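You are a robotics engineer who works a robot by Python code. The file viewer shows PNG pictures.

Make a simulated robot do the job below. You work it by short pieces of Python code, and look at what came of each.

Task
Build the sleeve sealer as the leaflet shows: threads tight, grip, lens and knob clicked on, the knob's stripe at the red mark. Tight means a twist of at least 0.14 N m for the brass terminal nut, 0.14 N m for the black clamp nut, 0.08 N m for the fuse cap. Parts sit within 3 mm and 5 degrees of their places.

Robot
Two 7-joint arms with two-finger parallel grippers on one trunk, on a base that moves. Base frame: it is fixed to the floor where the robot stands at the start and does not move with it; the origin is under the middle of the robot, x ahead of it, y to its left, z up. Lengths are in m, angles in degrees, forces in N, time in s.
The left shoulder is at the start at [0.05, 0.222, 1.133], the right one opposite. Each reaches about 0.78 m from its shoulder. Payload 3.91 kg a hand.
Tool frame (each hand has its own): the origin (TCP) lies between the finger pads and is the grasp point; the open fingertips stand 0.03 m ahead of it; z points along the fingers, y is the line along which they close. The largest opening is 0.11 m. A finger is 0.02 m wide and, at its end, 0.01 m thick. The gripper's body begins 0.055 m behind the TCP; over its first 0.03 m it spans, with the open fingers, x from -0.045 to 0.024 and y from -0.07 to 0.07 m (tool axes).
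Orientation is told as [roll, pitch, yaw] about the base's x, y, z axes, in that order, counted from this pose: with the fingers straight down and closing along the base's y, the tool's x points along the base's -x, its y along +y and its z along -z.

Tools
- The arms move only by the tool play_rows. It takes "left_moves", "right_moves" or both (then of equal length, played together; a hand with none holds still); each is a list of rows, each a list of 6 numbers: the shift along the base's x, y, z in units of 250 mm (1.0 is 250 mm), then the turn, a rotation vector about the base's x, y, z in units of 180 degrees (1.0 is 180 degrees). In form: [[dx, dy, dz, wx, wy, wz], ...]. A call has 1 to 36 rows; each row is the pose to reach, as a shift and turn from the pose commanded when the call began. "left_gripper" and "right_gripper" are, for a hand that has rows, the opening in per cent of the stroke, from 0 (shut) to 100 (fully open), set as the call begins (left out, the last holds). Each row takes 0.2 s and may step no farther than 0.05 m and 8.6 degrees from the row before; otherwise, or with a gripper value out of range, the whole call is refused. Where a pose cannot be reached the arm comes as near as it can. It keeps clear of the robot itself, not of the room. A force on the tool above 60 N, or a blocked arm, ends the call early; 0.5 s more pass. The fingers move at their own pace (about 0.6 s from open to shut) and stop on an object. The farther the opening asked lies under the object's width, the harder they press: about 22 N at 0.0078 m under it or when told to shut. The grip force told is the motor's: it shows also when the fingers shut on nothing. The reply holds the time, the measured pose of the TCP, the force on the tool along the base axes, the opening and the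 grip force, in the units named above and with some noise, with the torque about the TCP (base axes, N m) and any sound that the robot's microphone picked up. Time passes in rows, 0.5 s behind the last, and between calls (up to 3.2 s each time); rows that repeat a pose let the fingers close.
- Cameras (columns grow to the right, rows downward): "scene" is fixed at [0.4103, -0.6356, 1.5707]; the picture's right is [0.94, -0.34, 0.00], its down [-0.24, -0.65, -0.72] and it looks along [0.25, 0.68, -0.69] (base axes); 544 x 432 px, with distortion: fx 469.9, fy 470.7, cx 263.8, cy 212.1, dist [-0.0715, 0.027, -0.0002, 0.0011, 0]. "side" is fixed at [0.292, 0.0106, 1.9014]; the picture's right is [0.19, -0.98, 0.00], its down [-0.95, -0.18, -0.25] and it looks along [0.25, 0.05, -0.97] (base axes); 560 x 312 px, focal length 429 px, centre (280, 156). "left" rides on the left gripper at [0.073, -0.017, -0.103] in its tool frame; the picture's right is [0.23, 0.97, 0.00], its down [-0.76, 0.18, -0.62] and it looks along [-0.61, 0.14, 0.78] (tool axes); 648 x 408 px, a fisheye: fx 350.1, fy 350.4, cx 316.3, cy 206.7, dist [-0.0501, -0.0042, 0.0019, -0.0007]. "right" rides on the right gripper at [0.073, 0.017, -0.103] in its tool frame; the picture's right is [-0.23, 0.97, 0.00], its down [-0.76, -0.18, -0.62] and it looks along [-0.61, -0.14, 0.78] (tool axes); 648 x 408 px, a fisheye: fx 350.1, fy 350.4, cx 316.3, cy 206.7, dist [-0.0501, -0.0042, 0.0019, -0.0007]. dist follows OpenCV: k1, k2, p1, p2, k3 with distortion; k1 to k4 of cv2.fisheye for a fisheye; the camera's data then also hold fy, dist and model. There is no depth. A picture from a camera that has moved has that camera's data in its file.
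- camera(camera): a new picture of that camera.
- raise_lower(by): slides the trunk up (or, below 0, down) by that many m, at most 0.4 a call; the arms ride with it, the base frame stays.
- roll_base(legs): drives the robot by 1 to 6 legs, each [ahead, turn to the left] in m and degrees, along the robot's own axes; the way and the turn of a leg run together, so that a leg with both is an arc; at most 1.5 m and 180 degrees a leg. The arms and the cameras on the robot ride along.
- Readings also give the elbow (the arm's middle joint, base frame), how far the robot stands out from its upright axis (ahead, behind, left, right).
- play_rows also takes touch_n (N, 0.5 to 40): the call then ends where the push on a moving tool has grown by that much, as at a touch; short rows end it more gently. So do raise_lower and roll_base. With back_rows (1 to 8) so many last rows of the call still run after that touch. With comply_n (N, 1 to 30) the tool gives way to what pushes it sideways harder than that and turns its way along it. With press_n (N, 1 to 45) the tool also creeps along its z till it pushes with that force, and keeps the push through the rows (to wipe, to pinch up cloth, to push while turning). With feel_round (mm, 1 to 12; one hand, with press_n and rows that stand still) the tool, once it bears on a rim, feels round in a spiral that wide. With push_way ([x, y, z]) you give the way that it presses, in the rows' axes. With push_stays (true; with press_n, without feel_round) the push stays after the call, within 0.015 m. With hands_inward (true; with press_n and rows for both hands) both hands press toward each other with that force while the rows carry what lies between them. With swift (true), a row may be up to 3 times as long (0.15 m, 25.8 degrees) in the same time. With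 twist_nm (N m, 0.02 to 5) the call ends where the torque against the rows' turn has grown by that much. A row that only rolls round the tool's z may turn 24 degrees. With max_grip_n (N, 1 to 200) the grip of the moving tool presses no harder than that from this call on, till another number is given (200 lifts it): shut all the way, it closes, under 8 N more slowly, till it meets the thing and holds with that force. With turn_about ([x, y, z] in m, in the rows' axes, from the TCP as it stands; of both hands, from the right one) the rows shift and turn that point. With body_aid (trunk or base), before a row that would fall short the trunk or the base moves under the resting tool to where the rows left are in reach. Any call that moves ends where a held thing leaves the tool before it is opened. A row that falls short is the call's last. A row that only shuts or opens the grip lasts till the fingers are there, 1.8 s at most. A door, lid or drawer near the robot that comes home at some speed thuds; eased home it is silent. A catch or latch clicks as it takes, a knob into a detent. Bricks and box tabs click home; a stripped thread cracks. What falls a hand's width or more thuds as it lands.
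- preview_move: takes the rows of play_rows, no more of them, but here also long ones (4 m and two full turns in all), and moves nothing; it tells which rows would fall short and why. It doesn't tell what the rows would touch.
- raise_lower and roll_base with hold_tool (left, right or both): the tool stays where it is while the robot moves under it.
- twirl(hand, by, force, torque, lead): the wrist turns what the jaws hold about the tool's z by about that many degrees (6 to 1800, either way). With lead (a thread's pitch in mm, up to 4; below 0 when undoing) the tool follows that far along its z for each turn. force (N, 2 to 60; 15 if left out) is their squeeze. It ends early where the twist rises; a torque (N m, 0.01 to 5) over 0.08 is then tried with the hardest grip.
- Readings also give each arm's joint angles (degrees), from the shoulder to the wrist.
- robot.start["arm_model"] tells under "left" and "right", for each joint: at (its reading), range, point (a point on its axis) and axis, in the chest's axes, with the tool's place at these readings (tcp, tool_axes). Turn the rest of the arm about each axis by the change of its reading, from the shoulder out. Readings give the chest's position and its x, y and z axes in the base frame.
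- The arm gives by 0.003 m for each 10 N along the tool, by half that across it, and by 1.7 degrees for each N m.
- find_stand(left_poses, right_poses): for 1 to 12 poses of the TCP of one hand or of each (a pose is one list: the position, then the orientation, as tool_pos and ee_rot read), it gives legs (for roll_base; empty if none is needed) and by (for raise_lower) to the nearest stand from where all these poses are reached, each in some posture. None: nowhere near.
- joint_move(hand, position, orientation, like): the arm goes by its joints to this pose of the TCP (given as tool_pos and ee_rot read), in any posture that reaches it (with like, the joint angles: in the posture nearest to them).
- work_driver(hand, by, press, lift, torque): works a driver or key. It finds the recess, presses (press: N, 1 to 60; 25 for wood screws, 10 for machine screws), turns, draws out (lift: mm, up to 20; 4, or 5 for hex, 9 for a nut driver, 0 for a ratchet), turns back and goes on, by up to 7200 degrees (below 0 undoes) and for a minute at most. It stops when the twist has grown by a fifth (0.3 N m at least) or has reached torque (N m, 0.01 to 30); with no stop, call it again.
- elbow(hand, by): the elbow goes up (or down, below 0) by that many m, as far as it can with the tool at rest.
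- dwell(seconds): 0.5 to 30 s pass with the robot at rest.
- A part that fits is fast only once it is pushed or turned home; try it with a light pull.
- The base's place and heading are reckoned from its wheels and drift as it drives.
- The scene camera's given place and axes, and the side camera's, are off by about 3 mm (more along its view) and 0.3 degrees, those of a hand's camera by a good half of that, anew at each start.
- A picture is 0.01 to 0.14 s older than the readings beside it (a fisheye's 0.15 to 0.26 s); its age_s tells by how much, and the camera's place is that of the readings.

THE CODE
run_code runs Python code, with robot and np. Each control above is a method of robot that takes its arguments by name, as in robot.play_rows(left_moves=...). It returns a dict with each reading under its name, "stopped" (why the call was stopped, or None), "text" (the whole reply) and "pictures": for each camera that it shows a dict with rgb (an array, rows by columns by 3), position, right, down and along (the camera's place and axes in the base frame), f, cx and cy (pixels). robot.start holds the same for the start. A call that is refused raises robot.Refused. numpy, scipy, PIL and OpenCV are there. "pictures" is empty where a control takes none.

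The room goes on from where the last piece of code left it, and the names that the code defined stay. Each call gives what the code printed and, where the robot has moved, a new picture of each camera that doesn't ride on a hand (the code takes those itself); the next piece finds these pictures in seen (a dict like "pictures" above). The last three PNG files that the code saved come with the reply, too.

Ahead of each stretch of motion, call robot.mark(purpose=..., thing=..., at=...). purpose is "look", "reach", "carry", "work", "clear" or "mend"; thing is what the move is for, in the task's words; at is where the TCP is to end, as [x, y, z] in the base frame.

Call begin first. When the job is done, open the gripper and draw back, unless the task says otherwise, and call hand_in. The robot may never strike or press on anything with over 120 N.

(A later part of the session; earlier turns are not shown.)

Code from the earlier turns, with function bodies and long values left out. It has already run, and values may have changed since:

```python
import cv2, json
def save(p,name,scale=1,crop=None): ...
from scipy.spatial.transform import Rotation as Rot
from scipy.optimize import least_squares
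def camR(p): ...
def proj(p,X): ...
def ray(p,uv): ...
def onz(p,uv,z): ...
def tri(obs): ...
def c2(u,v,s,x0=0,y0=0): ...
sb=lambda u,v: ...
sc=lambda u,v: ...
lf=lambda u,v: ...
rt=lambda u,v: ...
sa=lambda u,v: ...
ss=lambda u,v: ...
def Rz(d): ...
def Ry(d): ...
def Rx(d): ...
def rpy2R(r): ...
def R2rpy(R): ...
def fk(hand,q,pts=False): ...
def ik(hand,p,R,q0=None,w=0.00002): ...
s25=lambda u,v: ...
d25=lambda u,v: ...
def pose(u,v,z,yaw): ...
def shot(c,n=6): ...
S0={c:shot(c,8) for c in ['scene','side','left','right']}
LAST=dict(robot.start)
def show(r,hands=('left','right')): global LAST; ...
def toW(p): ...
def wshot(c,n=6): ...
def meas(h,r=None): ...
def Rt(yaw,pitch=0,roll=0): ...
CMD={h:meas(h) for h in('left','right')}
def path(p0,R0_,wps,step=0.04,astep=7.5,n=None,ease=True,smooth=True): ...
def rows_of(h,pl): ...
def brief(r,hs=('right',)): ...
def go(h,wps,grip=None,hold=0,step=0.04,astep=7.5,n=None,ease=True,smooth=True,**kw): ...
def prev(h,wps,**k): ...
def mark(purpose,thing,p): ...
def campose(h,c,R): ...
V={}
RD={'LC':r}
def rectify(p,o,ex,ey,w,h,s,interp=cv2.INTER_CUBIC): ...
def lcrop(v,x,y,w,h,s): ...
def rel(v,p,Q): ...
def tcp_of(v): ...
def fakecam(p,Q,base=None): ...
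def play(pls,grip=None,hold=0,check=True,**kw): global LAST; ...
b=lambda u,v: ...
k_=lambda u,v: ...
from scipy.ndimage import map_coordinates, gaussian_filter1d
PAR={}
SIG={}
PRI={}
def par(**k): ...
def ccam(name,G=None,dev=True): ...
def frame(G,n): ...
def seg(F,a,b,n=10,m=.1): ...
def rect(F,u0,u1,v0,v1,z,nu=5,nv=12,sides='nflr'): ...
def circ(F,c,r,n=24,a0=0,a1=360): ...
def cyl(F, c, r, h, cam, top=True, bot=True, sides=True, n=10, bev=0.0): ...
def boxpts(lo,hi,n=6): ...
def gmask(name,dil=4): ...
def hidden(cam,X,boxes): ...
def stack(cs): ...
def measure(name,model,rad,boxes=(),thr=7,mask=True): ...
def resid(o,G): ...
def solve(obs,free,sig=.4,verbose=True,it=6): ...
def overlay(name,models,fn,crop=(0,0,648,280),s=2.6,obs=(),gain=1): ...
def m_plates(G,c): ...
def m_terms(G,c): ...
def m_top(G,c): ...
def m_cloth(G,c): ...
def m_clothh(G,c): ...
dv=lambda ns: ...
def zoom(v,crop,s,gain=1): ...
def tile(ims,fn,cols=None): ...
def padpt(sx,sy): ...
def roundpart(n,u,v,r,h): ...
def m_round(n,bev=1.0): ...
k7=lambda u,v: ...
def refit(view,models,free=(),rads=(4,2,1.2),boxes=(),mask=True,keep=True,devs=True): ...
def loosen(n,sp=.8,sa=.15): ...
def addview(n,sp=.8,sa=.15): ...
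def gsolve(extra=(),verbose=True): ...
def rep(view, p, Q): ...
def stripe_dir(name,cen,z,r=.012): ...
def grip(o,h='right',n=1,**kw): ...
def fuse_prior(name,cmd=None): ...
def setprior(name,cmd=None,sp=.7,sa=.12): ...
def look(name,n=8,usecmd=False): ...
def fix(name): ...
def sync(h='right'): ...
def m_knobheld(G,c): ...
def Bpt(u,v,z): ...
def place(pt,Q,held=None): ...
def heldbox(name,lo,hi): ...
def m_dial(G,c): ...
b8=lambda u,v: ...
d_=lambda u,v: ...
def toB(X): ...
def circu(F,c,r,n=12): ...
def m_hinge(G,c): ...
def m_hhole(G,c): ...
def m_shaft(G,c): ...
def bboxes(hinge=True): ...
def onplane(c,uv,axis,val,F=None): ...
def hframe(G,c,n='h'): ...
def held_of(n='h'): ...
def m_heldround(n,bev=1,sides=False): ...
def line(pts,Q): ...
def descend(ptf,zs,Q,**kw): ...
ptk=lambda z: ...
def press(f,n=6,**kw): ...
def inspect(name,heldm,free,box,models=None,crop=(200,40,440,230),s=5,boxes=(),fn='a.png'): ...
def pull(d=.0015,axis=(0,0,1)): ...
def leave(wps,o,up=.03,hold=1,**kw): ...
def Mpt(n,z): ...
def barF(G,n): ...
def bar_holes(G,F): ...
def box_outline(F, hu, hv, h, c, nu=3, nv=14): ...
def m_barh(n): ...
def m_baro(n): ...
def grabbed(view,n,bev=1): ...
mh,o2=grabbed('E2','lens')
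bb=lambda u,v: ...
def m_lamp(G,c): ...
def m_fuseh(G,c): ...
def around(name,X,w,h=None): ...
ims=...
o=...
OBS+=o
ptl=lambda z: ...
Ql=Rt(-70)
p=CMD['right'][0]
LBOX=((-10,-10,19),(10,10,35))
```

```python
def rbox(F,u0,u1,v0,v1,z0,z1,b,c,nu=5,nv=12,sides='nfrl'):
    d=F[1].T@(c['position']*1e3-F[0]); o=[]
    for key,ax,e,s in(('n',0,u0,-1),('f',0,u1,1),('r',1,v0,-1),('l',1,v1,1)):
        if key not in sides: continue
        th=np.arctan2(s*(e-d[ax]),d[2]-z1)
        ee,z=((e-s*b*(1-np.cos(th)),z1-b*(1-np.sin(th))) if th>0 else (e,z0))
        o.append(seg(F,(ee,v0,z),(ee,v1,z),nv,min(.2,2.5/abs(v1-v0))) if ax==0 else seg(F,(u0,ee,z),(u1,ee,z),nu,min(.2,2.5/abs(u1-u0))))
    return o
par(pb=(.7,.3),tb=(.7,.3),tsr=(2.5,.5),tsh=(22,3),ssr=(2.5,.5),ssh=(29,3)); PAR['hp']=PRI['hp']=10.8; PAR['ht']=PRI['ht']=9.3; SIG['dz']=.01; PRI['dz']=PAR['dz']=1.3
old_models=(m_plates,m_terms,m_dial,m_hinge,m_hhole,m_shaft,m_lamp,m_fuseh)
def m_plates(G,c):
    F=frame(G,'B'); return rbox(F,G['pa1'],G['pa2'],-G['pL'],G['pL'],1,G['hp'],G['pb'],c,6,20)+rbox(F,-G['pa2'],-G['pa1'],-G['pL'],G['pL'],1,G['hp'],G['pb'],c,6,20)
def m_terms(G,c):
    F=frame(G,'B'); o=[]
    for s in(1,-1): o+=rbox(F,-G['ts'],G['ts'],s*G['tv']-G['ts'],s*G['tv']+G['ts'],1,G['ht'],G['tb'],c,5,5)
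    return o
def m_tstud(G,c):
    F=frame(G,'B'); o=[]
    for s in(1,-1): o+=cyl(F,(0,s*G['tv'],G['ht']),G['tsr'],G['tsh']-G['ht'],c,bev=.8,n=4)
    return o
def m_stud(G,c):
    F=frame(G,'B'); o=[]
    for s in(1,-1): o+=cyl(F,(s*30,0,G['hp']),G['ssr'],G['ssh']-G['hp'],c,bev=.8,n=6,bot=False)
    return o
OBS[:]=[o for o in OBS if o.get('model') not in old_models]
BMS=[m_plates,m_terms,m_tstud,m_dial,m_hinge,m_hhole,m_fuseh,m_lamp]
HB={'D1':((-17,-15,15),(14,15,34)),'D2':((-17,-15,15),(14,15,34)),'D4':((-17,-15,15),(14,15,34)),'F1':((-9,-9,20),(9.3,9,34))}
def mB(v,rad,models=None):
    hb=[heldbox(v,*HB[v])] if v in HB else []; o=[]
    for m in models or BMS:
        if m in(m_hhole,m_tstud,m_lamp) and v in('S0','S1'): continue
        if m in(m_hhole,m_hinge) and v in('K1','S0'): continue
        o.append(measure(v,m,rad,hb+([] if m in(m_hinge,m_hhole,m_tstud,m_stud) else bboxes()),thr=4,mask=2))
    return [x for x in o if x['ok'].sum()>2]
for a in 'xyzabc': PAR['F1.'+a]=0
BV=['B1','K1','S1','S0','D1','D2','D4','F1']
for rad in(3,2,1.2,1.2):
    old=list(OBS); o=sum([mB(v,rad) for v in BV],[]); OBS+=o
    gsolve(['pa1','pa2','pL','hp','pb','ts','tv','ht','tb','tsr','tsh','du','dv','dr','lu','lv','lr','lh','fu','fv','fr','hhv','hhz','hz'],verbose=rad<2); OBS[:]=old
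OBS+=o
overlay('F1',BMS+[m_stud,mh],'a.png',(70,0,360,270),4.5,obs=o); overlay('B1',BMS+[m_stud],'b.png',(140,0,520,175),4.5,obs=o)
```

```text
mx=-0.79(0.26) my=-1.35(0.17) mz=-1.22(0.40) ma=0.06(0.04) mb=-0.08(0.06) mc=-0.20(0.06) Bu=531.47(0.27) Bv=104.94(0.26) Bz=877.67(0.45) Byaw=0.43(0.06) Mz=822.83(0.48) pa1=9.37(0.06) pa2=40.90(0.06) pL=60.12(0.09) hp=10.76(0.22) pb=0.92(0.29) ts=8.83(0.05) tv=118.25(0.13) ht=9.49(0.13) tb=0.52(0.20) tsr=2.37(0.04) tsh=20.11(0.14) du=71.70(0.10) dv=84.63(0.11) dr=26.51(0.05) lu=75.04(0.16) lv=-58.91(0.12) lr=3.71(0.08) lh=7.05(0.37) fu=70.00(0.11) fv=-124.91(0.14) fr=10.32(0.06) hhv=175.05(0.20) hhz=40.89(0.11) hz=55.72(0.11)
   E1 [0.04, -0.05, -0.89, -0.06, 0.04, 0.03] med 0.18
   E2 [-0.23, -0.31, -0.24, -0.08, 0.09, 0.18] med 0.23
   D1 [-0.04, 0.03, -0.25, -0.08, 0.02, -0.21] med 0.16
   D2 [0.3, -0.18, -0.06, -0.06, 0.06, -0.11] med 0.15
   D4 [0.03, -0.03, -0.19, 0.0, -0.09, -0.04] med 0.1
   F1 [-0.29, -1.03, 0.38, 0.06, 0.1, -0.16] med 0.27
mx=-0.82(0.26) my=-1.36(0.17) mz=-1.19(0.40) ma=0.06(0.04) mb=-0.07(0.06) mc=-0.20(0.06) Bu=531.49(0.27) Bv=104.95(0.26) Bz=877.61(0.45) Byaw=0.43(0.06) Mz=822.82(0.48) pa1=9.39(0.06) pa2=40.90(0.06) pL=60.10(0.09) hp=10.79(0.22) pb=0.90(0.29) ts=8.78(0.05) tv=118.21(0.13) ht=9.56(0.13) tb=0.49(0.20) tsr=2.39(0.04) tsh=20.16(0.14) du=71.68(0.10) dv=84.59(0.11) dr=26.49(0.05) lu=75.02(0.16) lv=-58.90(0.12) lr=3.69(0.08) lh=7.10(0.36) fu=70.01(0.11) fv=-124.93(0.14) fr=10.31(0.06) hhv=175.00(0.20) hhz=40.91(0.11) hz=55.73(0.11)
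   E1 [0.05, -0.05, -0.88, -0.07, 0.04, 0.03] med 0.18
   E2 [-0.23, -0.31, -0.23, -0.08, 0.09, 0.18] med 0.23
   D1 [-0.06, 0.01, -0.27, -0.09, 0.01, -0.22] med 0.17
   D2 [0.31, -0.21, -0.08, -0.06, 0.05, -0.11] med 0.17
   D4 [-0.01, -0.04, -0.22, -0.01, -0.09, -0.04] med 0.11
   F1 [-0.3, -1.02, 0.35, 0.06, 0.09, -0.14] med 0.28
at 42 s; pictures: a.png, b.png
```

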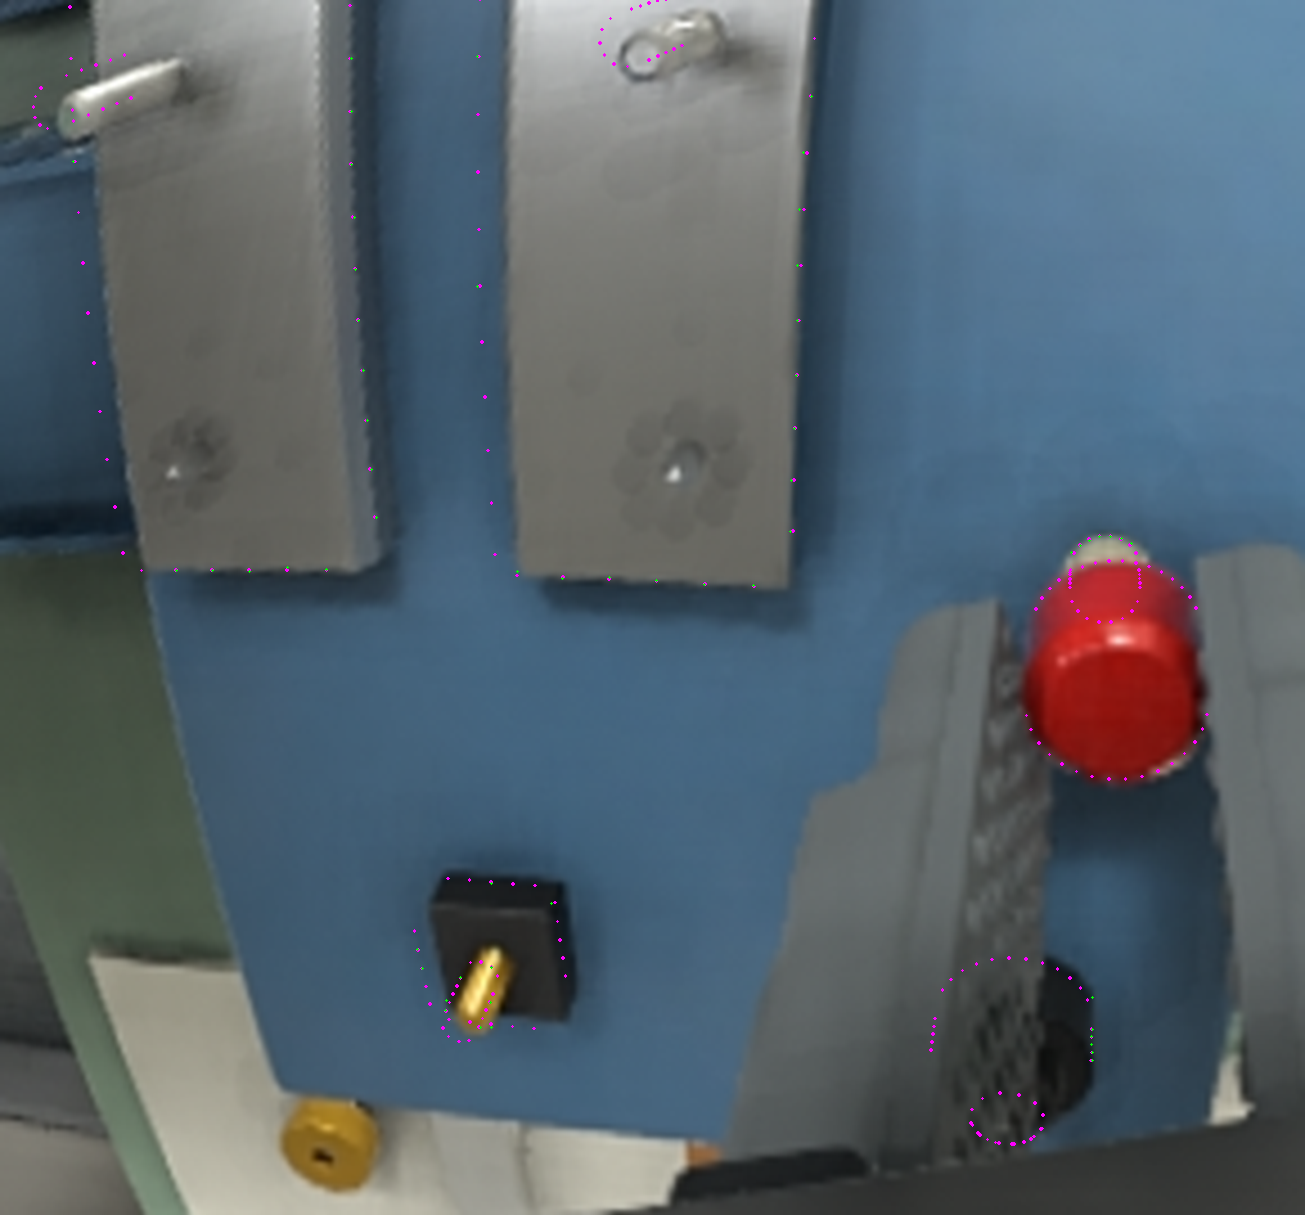

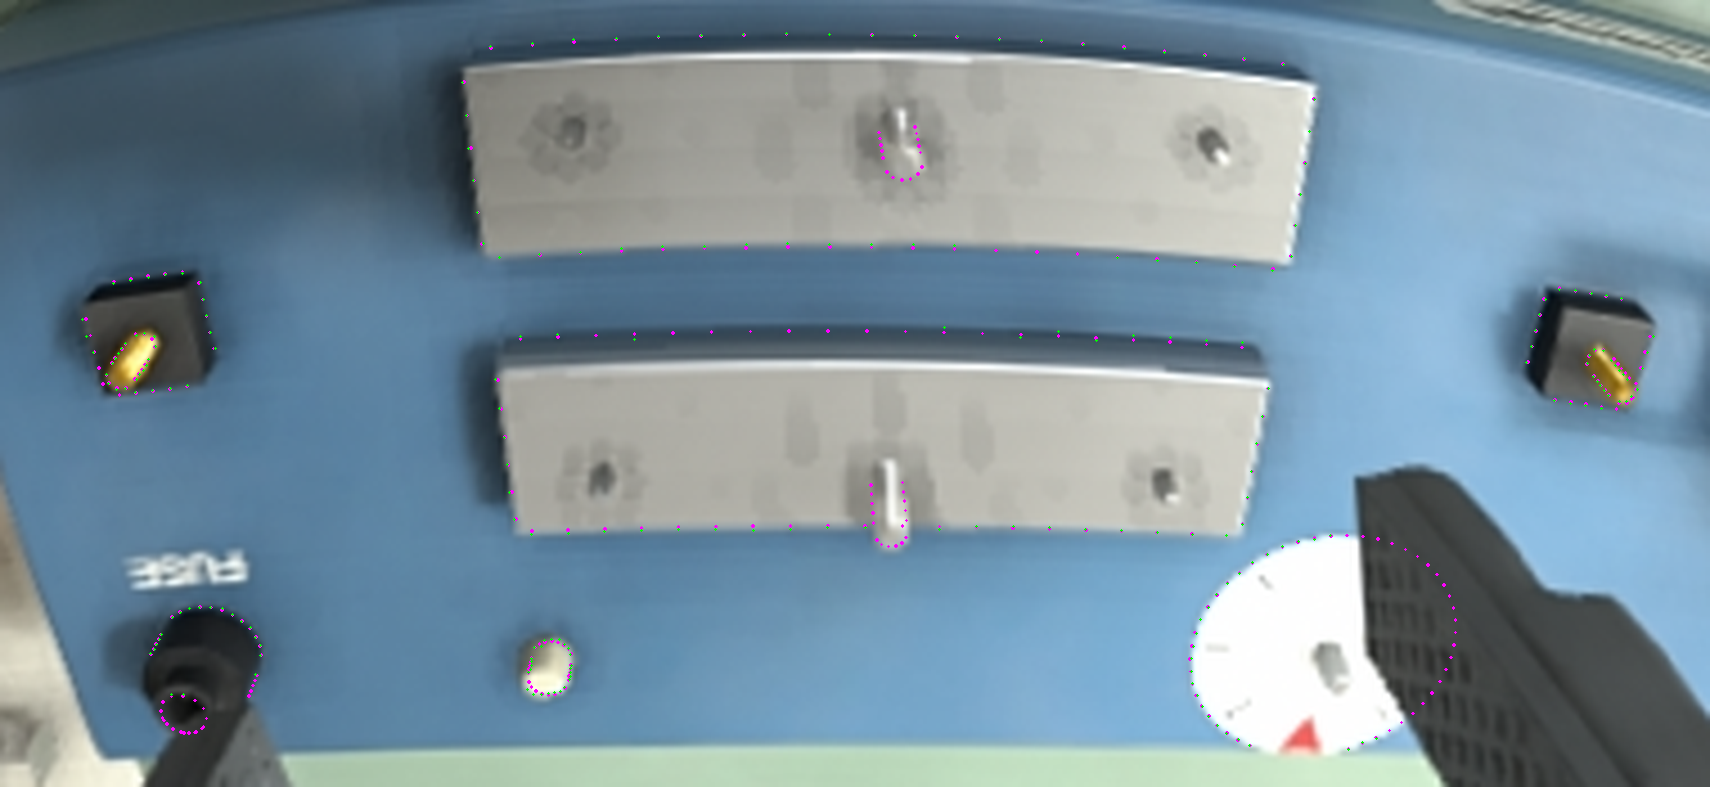

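```python
def rbox(F,u0,u1,v0,v1,z0,z1,b,c,nu=5,nv=12,sides='nfrl'):
    # z0=None: edges whose side face shows are put out of sight (not used)
    c0=ccam(c['vn']) if 'vn' in c else c
    d=F[1].T@(c['position']*1e3-F[0]); d0=F[1].T@(c.get('pos0',c['position'])*1e3-F[0]); o=[]
    for key,ax,e,s in(('n',0,u0,-1),('f',0,u1,1),('r',1,v0,-1),('l',1,v1,1)):
        if key not in sides: continue
        th=np.arctan2(s*(e-d[ax]),d[2]-z1); th0=np.arctan2(s*(e-d0[ax]),d0[2]-z1)
        if z0 is None: ee,z=(e-s*b*(1-np.cos(th)),z1-b*(1-np.sin(th)))
        else: ee,z=((e-s*b*(1-np.cos(th)),z1-b*(1-np.sin(th))) if th>0 else (e,z0))
        X,T=(seg(F,(ee,v0,z),(ee,v1,z),nv,min(.2,2.5/abs(v1-v0))) if ax==0 else seg(F,(u0,ee,z),(u1,ee,z),nu,min(.2,2.5/abs(u1-u0))))
        if z0 is None and th<-.02: T=T*np.nan
        o.append((X,T))
    return o
_measure0=measure
def measure(name,model,rad,boxes=(),thr=7,mask=True):
    c=ccam(name); X,T=stack(model(PAR,c)); use=np.isfinite(T[:,0]); T=np.where(use[:,None],T,[1,0,0.])
    uv=proj(c,X); t=proj(c,X+T*1e-4)-uv; t/=np.linalg.norm(t,axis=1)[:,None]; n=np.stack([-t[:,1],t[:,0]],1)
    ok=use&(uv[:,0]>3)&(uv[:,0]<644)&(uv[:,1]>3)&(uv[:,1]<404)&~hidden(c,X,boxes)
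    if mask:
        M=gmask(name,4 if mask is True else mask); iu=np.clip(np.round(uv).astype(int),0,[647,407]); ok&=M[iu[:,1],iu[:,0]]==0
    if 'spl' not in V[name]:
        from scipy.ndimage import spline_filter
        V[name]['spl']=[spline_filter(np.asarray(c['rgb'],float)[...,j],3,mode='nearest') for j in range(3)]
    s=np.arange(-rad-1.5,rad+1.51,.125); pr=0
    for k in(-1,0,1):
        S=uv[:,None,:]+n[:,None,:]*s[None,:,None]+k*.7*t[:,None,:]
        pr=pr+np.stack([map_coordinates(V[name]['spl'][j],[S[...,1],S[...,0]],order=3,mode='nearest',prefilter=False) for j in range(3)],-1)/3
    g=np.linalg.norm(gaussian_filter1d(pr,3,axis=1,order=1)*8,axis=2)
    pk=(g>=np.roll(g,1,1))&(g>=np.roll(g,-1,1))&(np.abs(s)<=rad)
    sc_=np.where(pk,g*np.exp(-.5*(s/rad)**2),0); j=sc_.argmax(1); ok&=sc_.max(1)>thr
    return dict(view=name,model=model,ok=ok,n=n[ok],m=(uv+n*s[j][:,None])[ok])
OBS[:]=[o for o in OBS if o.get('model') not in BMS]
def m_plates(G,c):
    F=frame(G,'B'); return rbox(F,G['pa1'],G['pa2'],-G['pL'],G['pL'],None,G['hp'],G['pb'],c,6,20)+rbox(F,-G['pa2'],-G['pa1'],-G['pL'],G['pL'],None,G['hp'],G['pb'],c,6,20)
BMS=[m_plates,m_terms,m_tstud,m_dial,m_hinge,m_hhole,m_fuseh,m_lamp]
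par(su=(30,.3))
def Bp(f): return lambda G,c: (frame(G,'B')[0]+frame(G,'B')[1]@np.array(f(G),float))*1e-3
f8=lambda u,v:c2(u,v,8,70,0)[None]
TIP=[dict(view='F1',pt=Bp(lambda G:(G['su'],0,G['ssh'])),m=f8(1142,100)),dict(view='F1',pt=Bp(lambda G:(-G['su'],0,G['ssh'])),m=f8(124,210)),dict(view='B1',pt=Bp(lambda G:(G['su'],0,G['ssh'])),m=c2(1586,632,8,140,40)[None],w=.5)]
OBS+=TIP; PAR.update(pa1=10.5,pa2=40.5); PRI.update(pa1=10.5,pa2=40.5)
for a in 'xyzabc': PAR['F1.'+a]=0
solve(TIP[:2],dv(['F1']),verbose=False); print([round(PAR[k],2) for k in dv(['F1'])])
for rad in(5,3,2,1.2):
    old=list(OBS); o=sum([mB(v,rad if v=='F1' else min(rad,2)) for v in BV],[]); OBS+=o
    gsolve(['pa1','pa2','pL','hp','pb','ts','tv','ht','tb','tsr','tsh','du','dv','dr','lu','lv','lr','lh','fu','fv','fr','hhv','hhz','hz','su','ssh'],verbose=rad<2); OBS[:]=old
OBS+=o
overlay('F1',BMS+[m_stud,mh],'a.png',(70,0,360,270),4.5,obs=o); overlay('B1',BMS+[m_stud],'b.png',(140,0,520,175),4.5,obs=o)
```

```text
[-1.29, 0.79, 1.79, 0.06, 0.13, -0.04]
mx=-0.51(0.25) my=-1.31(0.17) mz=-1.38(0.40) ma=0.07(0.04) mb=-0.14(0.06) mc=-0.21(0.06) Bu=531.84(0.27) Bv=104.73(0.26) Bz=877.92(0.45) Byaw=0.43(0.06) Mz=822.72(0.48) pa1=10.46(0.11) pa2=40.76(0.14) pL=60.09(0.11) hp=10.75(0.24) pb=0.67(0.30) ts=8.84(0.05) tv=118.16(0.13) ht=9.17(0.13) tb=0.73(0.20) tsr=2.34(0.04) tsh=19.92(0.13) du=71.61(0.10) dv=84.62(0.11) dr=26.57(0.05) lu=74.44(0.16) lv=-58.72(0.12) lr=3.68(0.08) lh=7.35(0.37) fu=69.57(0.11) fv=-124.80(0.14) fr=10.27(0.06) hhv=174.92(0.20) hhz=40.81(0.11) hz=55.60(0.12) su=29.85(0.14) ssh=29.79(0.33)
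   E1 [-0.02, -0.28, -1.12, -0.03, 0.04, -0.02] med 0.19
   E2 [-0.3, -0.55, -0.39, -0.07, 0.1, 0.14] med 0.23
   F1 [-0.83, 0.29, 3.28, -0.07, 0.04, -0.02] med 0.21
   D1 [0.09, -0.28, -0.62, 0.01, -0.04, -0.16] med 0.13
   D2 [0.44, -0.44, -0.31, -0.04, 0.03, -0.05] med 0.15
   D4 [0.16, -0.29, -0.43, 0.03, -0.11, 0.02] med 0.1
at 42 s; pictures: a.png, b.png
```

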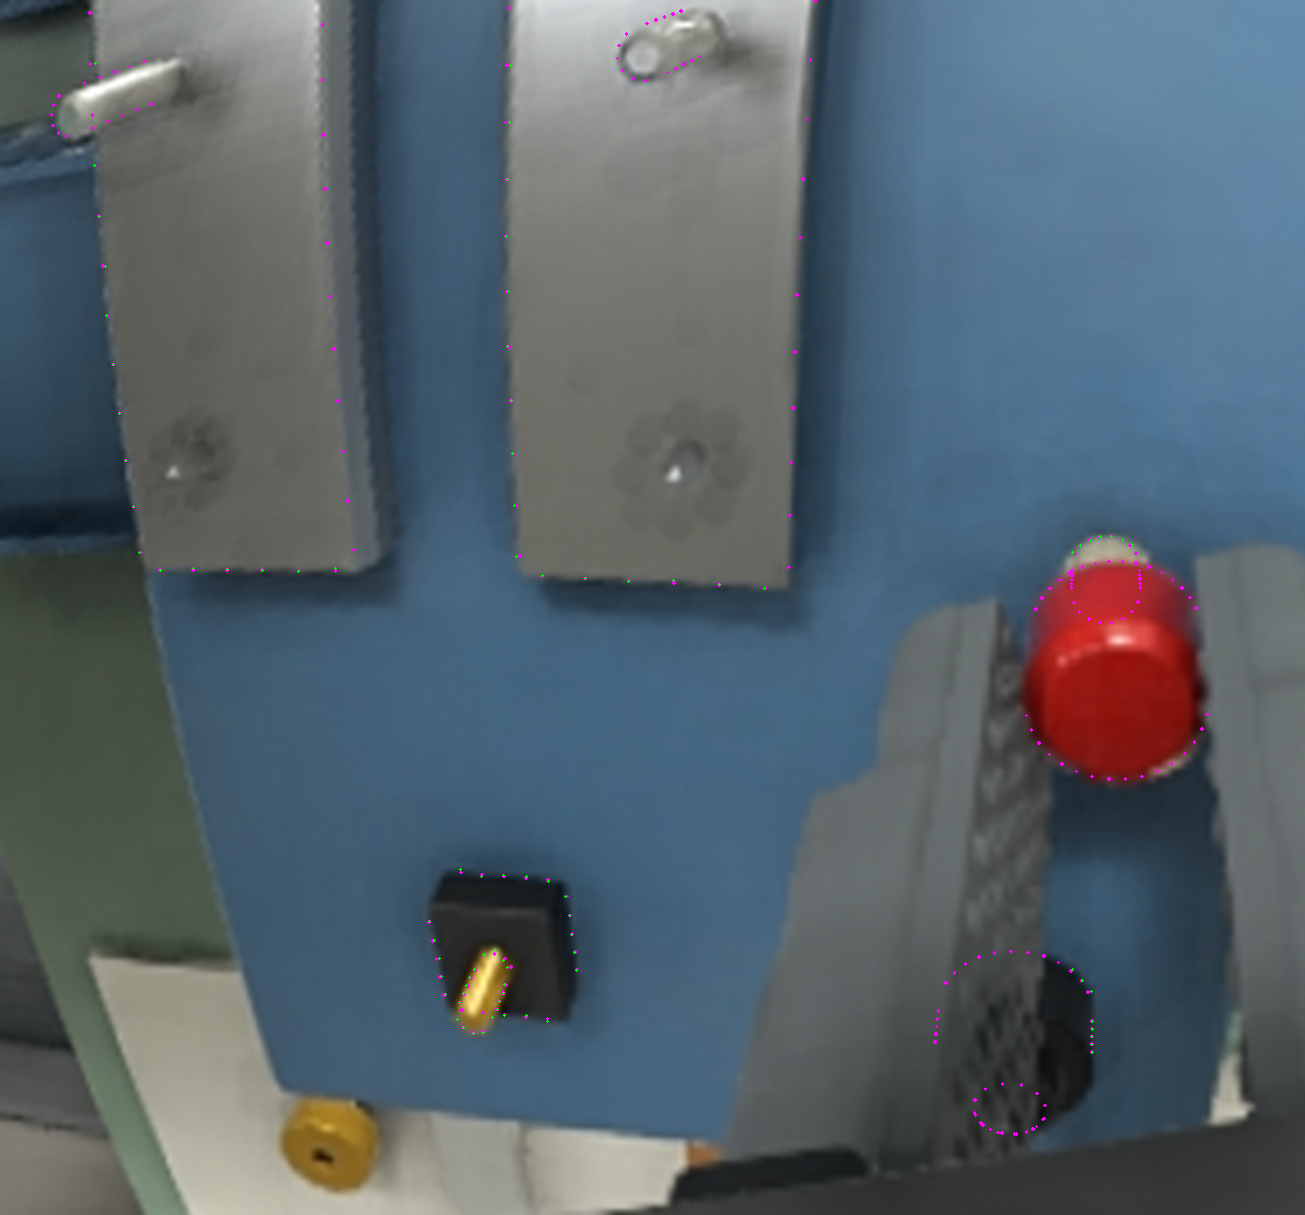

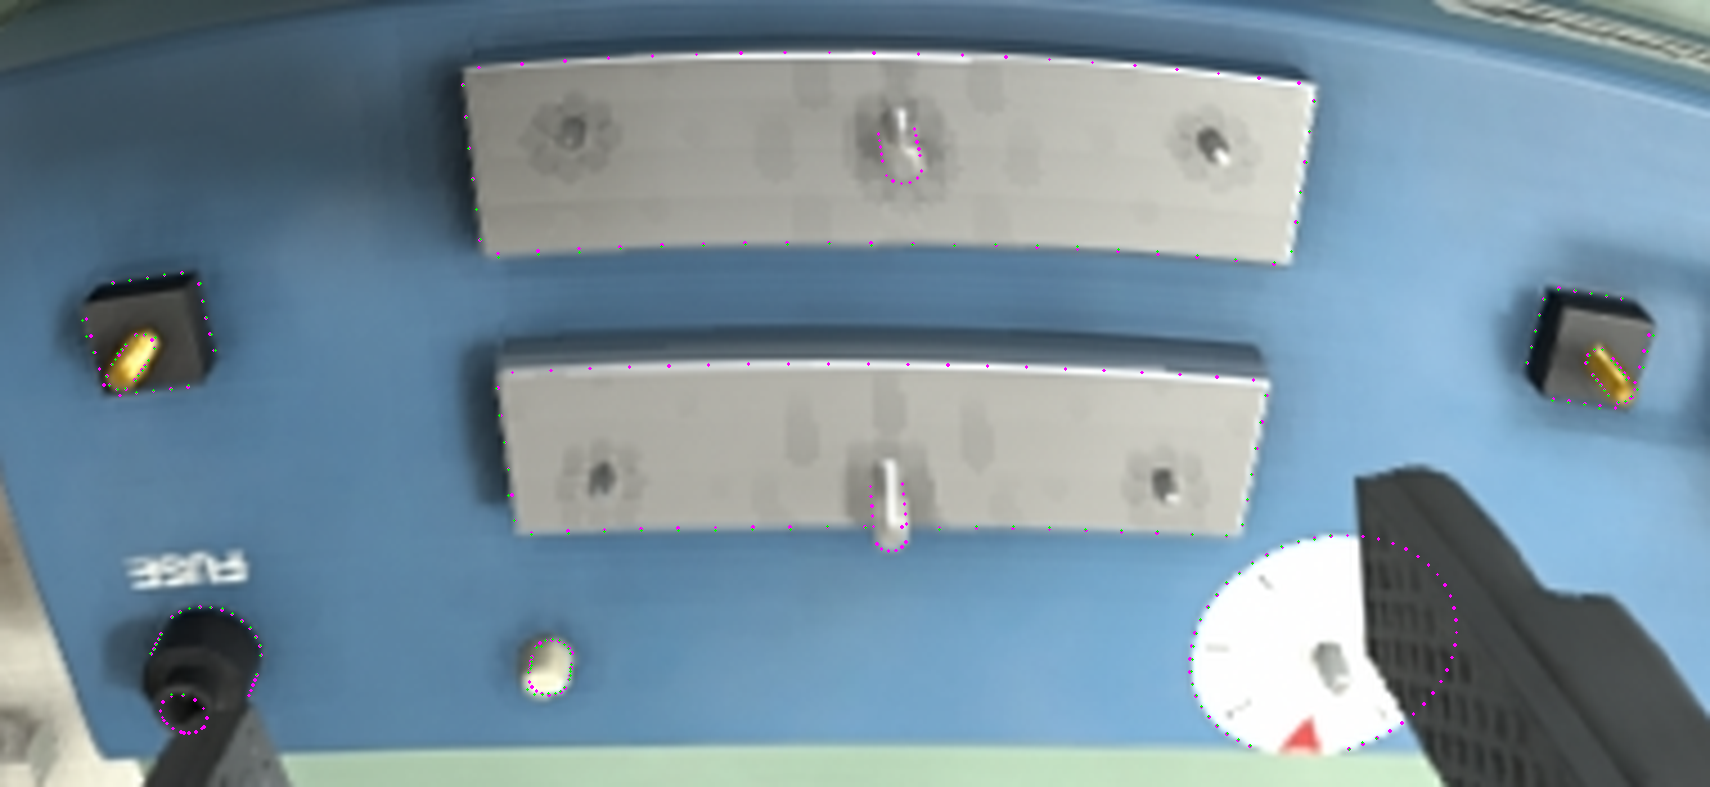

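```python
look('F2'); HB['F2']=HB['F1']
print(V['F1']['position'],V['F2']['position'],V['F1']['age_s'],V['F2']['age_s'])
d=np.abs(V['F1']['rgb']-V['F2']['rgb']).mean(2); print(d.mean(),d.max())
def locate(v,rads=(6,3,1.5,1.2),models=None,keep=True):
    for rad in rads:
        o=mB(v,rad,models); solve(o,dv([v]),verbose=rad==rads[-1] and False)
    print(v,'dev',[round(PAR[k],2) for k in dv([v])],'n',sum(x['ok'].sum() for x in o),'med',np.median(np.abs(np.concatenate([resid(x,PAR) for x in o]))).round(2))
    if keep: OBS.extend(o)
    return o
o=locate('F2',keep=False)
print(ccam('F1')['T'][0]*1e3,ccam('F2')['T'][0]*1e3,CMD['right'][0]*1e3)
ps=[robot.camera(camera='right')['pictures']['right'] for i in range(6)]
for p in ps:
    a=cv2.cvtColor(p['rgb'],cv2.COLOR_RGB2GRAY).astype(np.float32)[0:140,70:270]; b_=V['F2']['rgb'].mean(2).astype(np.float32)[0:140,70:270]
    print(p['age_s'],np.round(cv2.phaseCorrelate(a,b_)[0],2))
```

```text
F2 read [0.6084 0.0474 0.9292] vs cmd mm [1.05 1.4  1.19] rot [-0.06 -0.3  -0.14]
[0.5997 0.1216 1.0312] [0.5997 0.1216 1.0312] 0.235 0.235
0.7620862709795854 2.7916666666666665
F2 dev [-0.94, 0.06, 2.91, -0.04, 0.07, 0.02] n 83 med 0.2
[607.5661  47.7202 932.5195] [607.455   47.4833 932.1483] [607.3483  46.0253 928.0516]
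0.235 [-0.01 -0.  ]
0.235 [-0.03 -0.01]
0.235 [-0.04 -0.01]
0.235 [-0.01  0.01]
0.235 [-0.    0.01]
0.235 [ 0.02 -0.  ]
at 42 s; pictures: none, as the robot has not moved
```

```python
def dwell(s=.5):
    global LAST
    LAST=robot.dwell(seconds=s); brief(LAST); return LAST
dwell(); look('F3'); HB['F3']=HB['F1']
o=locate('F3',keep=False); print(ccam('F3')['T'][0]*1e3)
```

```text
t 42.6 stopped: None
right pos [0.6081 0.0474 0.9302] d_cmd mm [0.7 1.3 2.1] drot [-0.03 -0.22  0.  ] F [ 0.6  0.3 -0.1] T [0.03 0.05 0.  ] open 0.0171 grip 21.7 q [85.0, 36.3, -102.3, 103.8, -98.1, 76.2, -28.9]
  >> left_mean force: [0.32, 0.26, 0.07]
  >> right_mean force: [0.08, 0.19, 0.22]
F3 read [0.6083 0.0473 0.9294] vs cmd mm [0.9  1.32 1.38] rot [-0.02 -0.24 -0.02]
F3 dev [-0.39, 0.47, -0.71, 0.06, -0.17, -0.02] n 80 med 0.21
[607.8618  47.8119 928.7248]
at 43 s; pictures: scene, side
```

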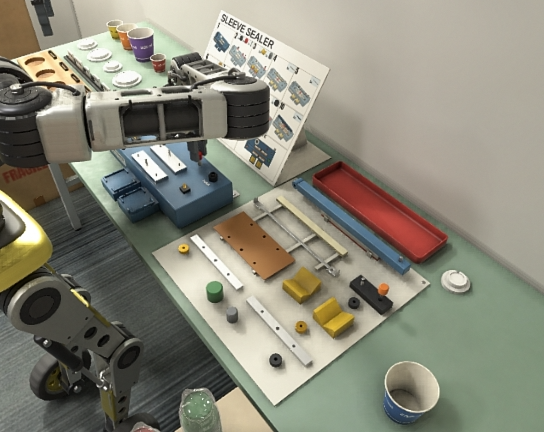

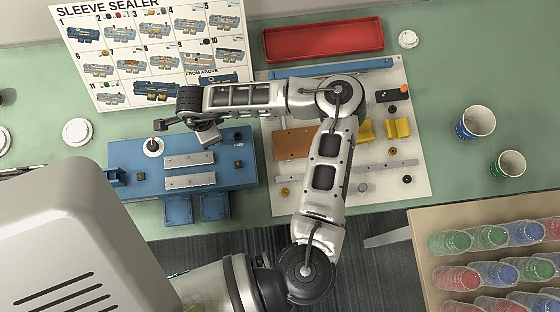

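```python
for n in('B1','K1','K2','D1','D2','E1','F1'): loosen(n,1.5,.25)
OBS+=o; gsolve(['pa1','pa2','hp','tv','ht','lu','lv','lr','fu','fv','du','dv'])
def look(name,n=6,usecmd=False,wait=True):
    global LAST
    if wait: LAST=robot.dwell(seconds=.5)
    V[name]=wshot('right',n); RD[name]=LAST; V[name]['open']=LAST['right_opening']; V[name]['cmd']=CMD['right']
    fuse_prior(name,CMD['right'] if usecmd else None); addview(name,.7,.12); p,Q=V[name]['tcp']
    print(name,'read',p*1e3,'vs cmd mm',np.round((p-CMD['right'][0])*1e3,2),'rot',np.round(np.degrees(Rot.from_matrix(Q@CMD['right'][1].T).as_rotvec()),2),'F',[l for l in LAST['text'].split('\n') if 'right_mean' in l or 'heard' in l])
PRI['hz_']=33.7
o2=refit('F3',[mh],['hx','hy','hz_'],rads=(2,1.2),mask=1,keep=False,devs=False); HELD=held_of()
fix('F3'); print(toB(CMD['right'][0]+CMD['right'][1]@HELD))
r=descend(ptl,[14,11,8.5,6.5,4.5,2.5,.5],Ql,touch_n=3)
```

```text
mx=-0.61(0.29) my=-1.39(0.21) mz=-1.47(0.45) ma=0.03(0.06) mb=-0.09(0.07) mc=-0.19(0.07) Bu=531.84(0.35) Bv=104.75(0.34) Bz=878.31(0.53) Byaw=0.41(0.07) Mz=822.88(0.57) pa1=10.45(0.10) pa2=40.84(0.15) hp=10.72(0.24) tv=118.15(0.15) ht=9.20(0.12) lu=74.50(0.16) lv=-58.73(0.12) lr=3.68(0.08) fu=69.56(0.11) fv=-124.73(0.15) du=71.62(0.11) dv=84.61(0.12)
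   E2 [-0.23, -0.32, -0.4, -0.08, 0.07, 0.13] med 0.22
   F1 [-0.84, 0.36, 3.95, -0.09, -0.02, -0.04] med 0.22
   D1 [0.12, -0.4, -0.25, 0.05, 0.01, -0.2] med 0.11
   D2 [0.51, -0.51, 0.05, -0.04, 0.11, -0.07] med 0.16
   D4 [0.21, -0.34, -0.04, 0.03, -0.07, 0.0] med 0.11
   F3 [-0.36, 0.48, -0.26, 0.04, -0.15, -0.03] med 0.22
hx=0.62(0.15) hy=-0.00(0.10) hz_=33.70(0.28)
F3:21/0.36
fix F3 [607.8962  47.8229 929.1742] vs cmd mm [0.55 1.8  1.12] rot [ 0.01 -0.39 -0.05]
[ 75.6609 -56.8807  17.1703]
t 44.8 stopped: stopped in row 7 (right hand): the force on the tool changed by as much as was asked; the commanded pose now lies on the row's line, as far along as the tool got
right pos [0.6078 0.0451 0.9125] d_cmd mm [ 0.8 -0.8 -0. ] drot [-0.07  0.19 -0.3 ] F [ 0.7  1.7 -1.7] T [ 0.02 -0.02 -0.02] open 0.0171 grip 22.2 q [83.2, 36.2, -103.0, 102.7, -99.2, 74.8, -29.6]
  >> right joints allow a turn about the tool's z of: [200.0, -140.0]
  >> heard: snap
  >> stopped in row 7 (right hand): the force on the tool changed by as much as was asked; the commanded pose now lies on the row's line, as far along as the tool got
   synced [0.6072 0.0455 0.9124]
at 45 s; pictures: scene, side
```

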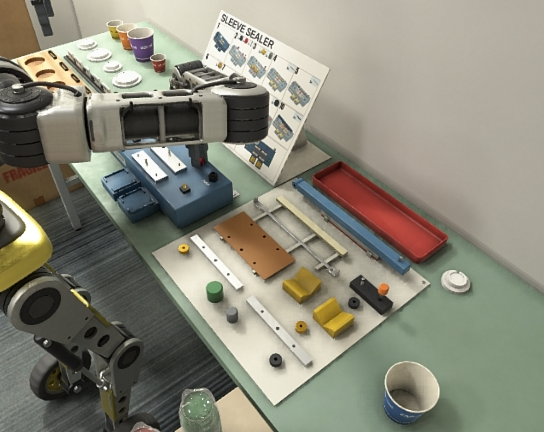

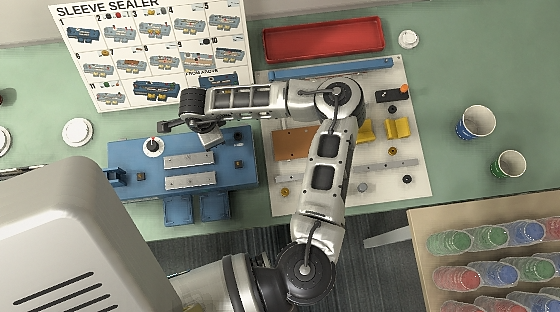

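```python
def inspect(name,heldm,free,box,models=None,crop=(0,0,648,280),s=2.6,fn='a.png',wait=True,rads=(4,2,1.2),usecmd=False):
    look(name,wait=wait,usecmd=usecmd)
    if box: HB[name]=box
    models=models or BMS; o=locate(name,rads,models)
    o2=refit(name,heldm,free,rads=(2.5,1.2),mask=1,keep=False,devs=False) if heldm else []
    p,Q=ccam(name)['T']; print('held in B',toB(p+Q@held_of()).round(2),'tcp in B',toB(p).round(2))
    if fn: overlay(name,list(models)+list(heldm),fn,crop,s,obs=o+o2)
mark('work','lens',CMD['right'][0])
r=pull(.001)
inspect('F4',[mh],['hx','hy','hz_'],HB['F1'],wait=False,crop=(70,0,420,270),s=3.5)
```

```text
t 45.7 stopped: None
right pos [0.6077 0.0452 0.9125] d_cmd mm [ 0.5 -0.3 -0.9] drot [ 0.06 -0.11 -0.1 ] F [ 4.6  2.1 -5.3] T [ 0.07 -0.15  0.01] open 0.0171 grip 22.0 q [83.3, 36.3, -103.0, 102.9, -99.3, 74.8, -29.4]
  >> left_mean force: [-0.02, 0.11, 0.21]
  >> right_mean force: [3.0, 2.59, -4.79]
  >> right joints allow a turn about the tool's z of: [200.0, -140.0]
F4 read [607.0483  45.5051 912.4282] vs cmd mm [-0.13  0.   -0.98] rot [ 0.01 -0.09 -0.01] F ['right_mean force: [3.0, 2.59, -4.79]']
F4 dev [0.54, -0.57, 0.46, 0.0, 0.05, -0.02] n 70 med 0.22
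hx=0.62(0.15) hy=-0.00(0.10) hz_=33.40(0.27)
F4:21/0.22
held in B [ 75.01 -59.82   1.18] tcp in B [ 75.31 -60.36  34.58]
at 46 s; pictures: scene, side, a.png
```

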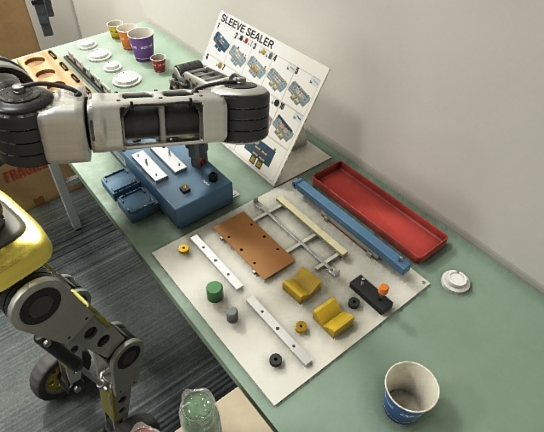

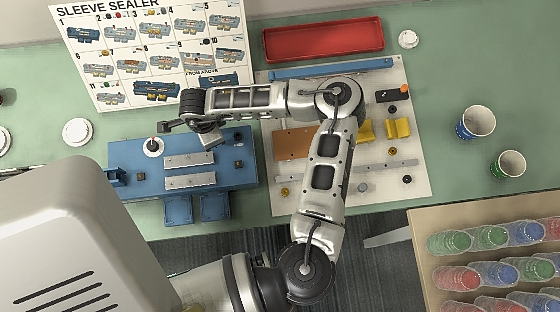

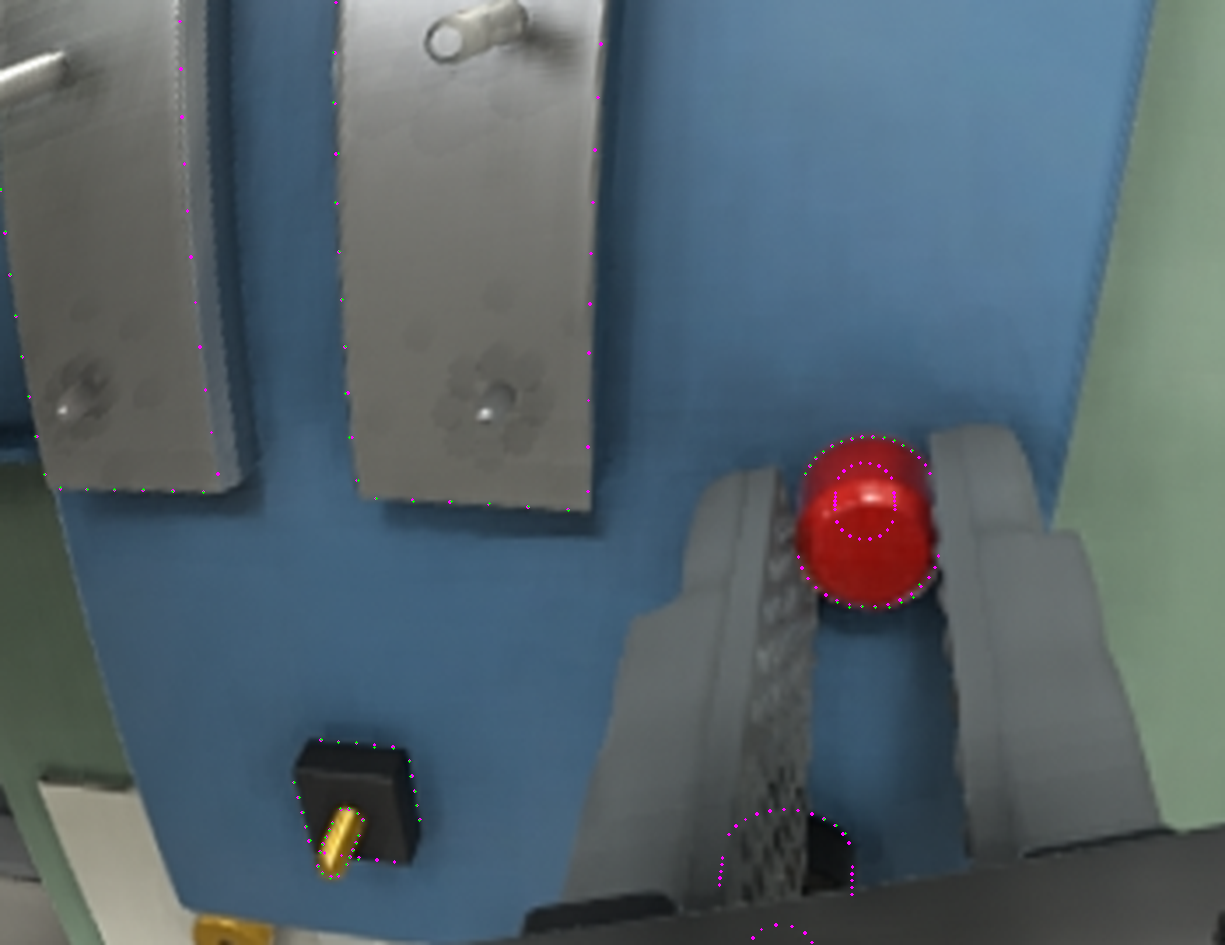

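```python
OBS[:]=[o for o in OBS if o.get('model') is not m_lamp]; BMS.remove(m_lamp); PAR.update(lu=75,lv=-60)
X0=np.array([.683,-.43,.85])
ims=[zoom(V['K1'],around('K1',X0,32),8,1.3),zoom(V['S1'],around('S1',X0,32),8,1.3)]
print(around('K1',X0,32),around('S1',X0,32))
SC=toW(S0['scene']); SD=toW(S0['side'])
ims+=[zoom(SC,(340,260,404,324),8,1.3),zoom(SD,(360,65,424,129),8,1.3)]
tile(ims,'a.png',2)
```

```text
(23, 215, 87, 279) (64, 80, 128, 144)
at 46 s; pictures: a.png
```

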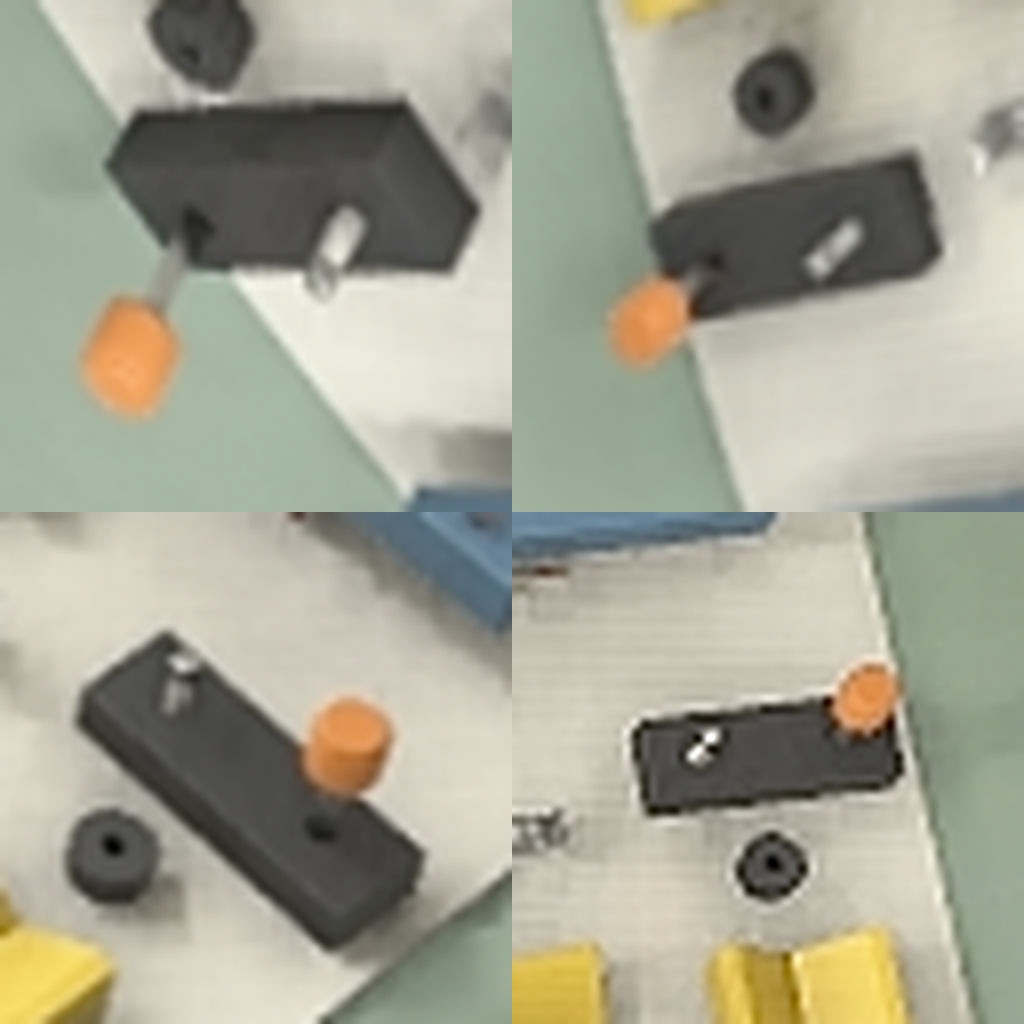

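```python
def Fpt(F,x): return (F[0]+F[1]@np.array(x,float))*1e-3
Cf=frame(PAR,'C'); b1=barF(PAR,'b1'); b2=barF(PAR,'b2')
Xs=[Fpt(Cf,(30,b*45,0)) for b in(1,0,-1)]+[Fpt(Cf,(-30,b*45,0)) for b in(1,0,-1)]+[Fpt(b1,(0,b*45,0)) for b in(1,0,-1)]+[Fpt(b2,(0,b*45,0)) for b in(1,0,-1)]
uvD=[c2(u,v,6,250,10) for u,v in[(233,738),(336,725),(437,712),(252,870),(355,857),(459,845),(248,1003),(352,992),(457,978),(711,945),(814,933),(918,918)]]
uvC=[c2(u,v,4,140,150) for u,v in[(446,298),(497,346),(550,396),(356,347),(405,399),(458,451),(254,388),(302,441),(353,497),(489,646),(550,713),(615,784)]]
XD=Xs+[Bpt(0,118,19),Bpt(0,-118,19),Bpt(72,85,6),Bpt(75,-60,7)]; uvD+=[c2(u,v,7,95,110) for u,v in[(313,462),(1000,377),(409,255),(814,196)]]
XC=Xs+[Bpt(0,118,20),Bpt(0,-118,20),Bpt(70,-125,19),Bpt(72,85,6)]; uvC+=[c2(u,v,8,90,100) for u,v in[(358,270),(757,668),(983,584),(622,279)]]
def recal(c,X,uv):
    def mk(x):
        o=dict(c); o['position']=c['position']+x[:3]*1e-3; o['right'],o['down'],o['along']=(Rot.from_rotvec(np.radians(x[3:])).as_matrix()@camR(c).T).T; return o
    s=least_squares(lambda x:np.r_[(proj(mk(x),np.array(X))-np.array(uv)).ravel()/.3,x[:3]/5,x[3:]/.4],np.zeros(6)); print(s.x.round(2),np.abs(s.fun[:-6]*.3).mean().round(2)); return mk(s.x)
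SD=recal(toW(S0['side']),XD,uvD); SC=recal(toW(S0['scene']),XC,uvC)
q4=lambda k,s,d,e:[(ccam('K1'),c2(*k,8,23,215)),(ccam('S1'),c2(s[0]-512,s[1],8,64,80)),(SC,c2(d[0],d[1]-512,8,340,260)),(SD,c2(e[0]-512,e[1]-512,8,360,65))]
for n,a in dict(fusetop=q4((320,283),(819,265),(183,664),(712,738)),pinhead=q4((127,356),(650,322),(348,746),(866,697)),pinhole=q4((196,230),(712,262),(321,831),(843,732))[:3],black2=q4((190,52),(765,97),(114,846),(772,863))).items(): print(n,*tri(a))
print('block corners',onz(SC,c2(166,631-512,8,340,260),.837),onz(SC,c2(425,857-512,8,340,260),.837))
```

```text
[ 1.38 -4.28  0.61 -0.11  0.29 -0.11] 0.14
[-0.09  1.04 -3.9  -0.47 -0.01  0.13] 0.11
fusetop [ 0.6846 -0.4114  0.8536] [[-0.4, 0.2], [0.1, -0.5], [0.5, 0.0], [-0.4, -0.1]]
pinhead [ 0.6851 -0.4585  0.8715] [[0.2, 0.0], [-0.2, -0.2], [0.2, -0.1], [-0.1, 0.0]]
pinhole [ 0.6846 -0.4583  0.8397] [[-0.2, -0.8], [-0.0, 0.2], [0.1, -0.5]]
black2 [ 0.6451 -0.4299  0.8348] [[-0.1, -0.2], [0.0, 0.1], [-0.0, -0.1], [0.0, 0.0]]
block corners [ 0.6993 -0.3937  0.837 ] [ 0.6993 -0.4778  0.837 ]
at 46 s; pictures: none, as the robot has not moved
```

```python
p,Q=ccam('F4')['T']; CMD['right']=(p+[-.0003,-.0003,.0018],Q)
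mark('reach','fuse',(.6846,-.4114,.875))
leave([((0.625,-0.06,0.965),Rt(-74)),((0.675,-0.33,0.945),Rt(-87)),((.6846,-.4114,.905),Rt(-90))],.026,up=.028,hold=0)
look('G1'); zoom(V['G1'],(0,0,648,280),2.6).save('a.png'); zoom(V['G1'],(270,70,380,220),7,1.3).save('b.png')
```

```text
t 50.0 stopped: None
right pos [ 0.6855 -0.4084  0.9052] d_cmd mm [0.9 3.  0.2] drot [0.1 0.1 0.3] F [-0.6 -0.5 -0.2] T [ 0.01  0.01 -0.05] open 0.0262 grip 0.1 q [80.2, 74.6, -103.3, 60.9, -80.7, 69.1, -93.5]
  >> right joints allow a turn about the tool's z of: [260.0, -70.0]
G1 read [ 684.5275 -409.0428  904.4624] vs cmd mm [-0.07  2.36 -0.54] rot [0.06 0.17 0.27] F ['right_mean force: [-0.09, 0.02, 0.1]']
at 51 s; pictures: scene, side, a.png, b.png
```

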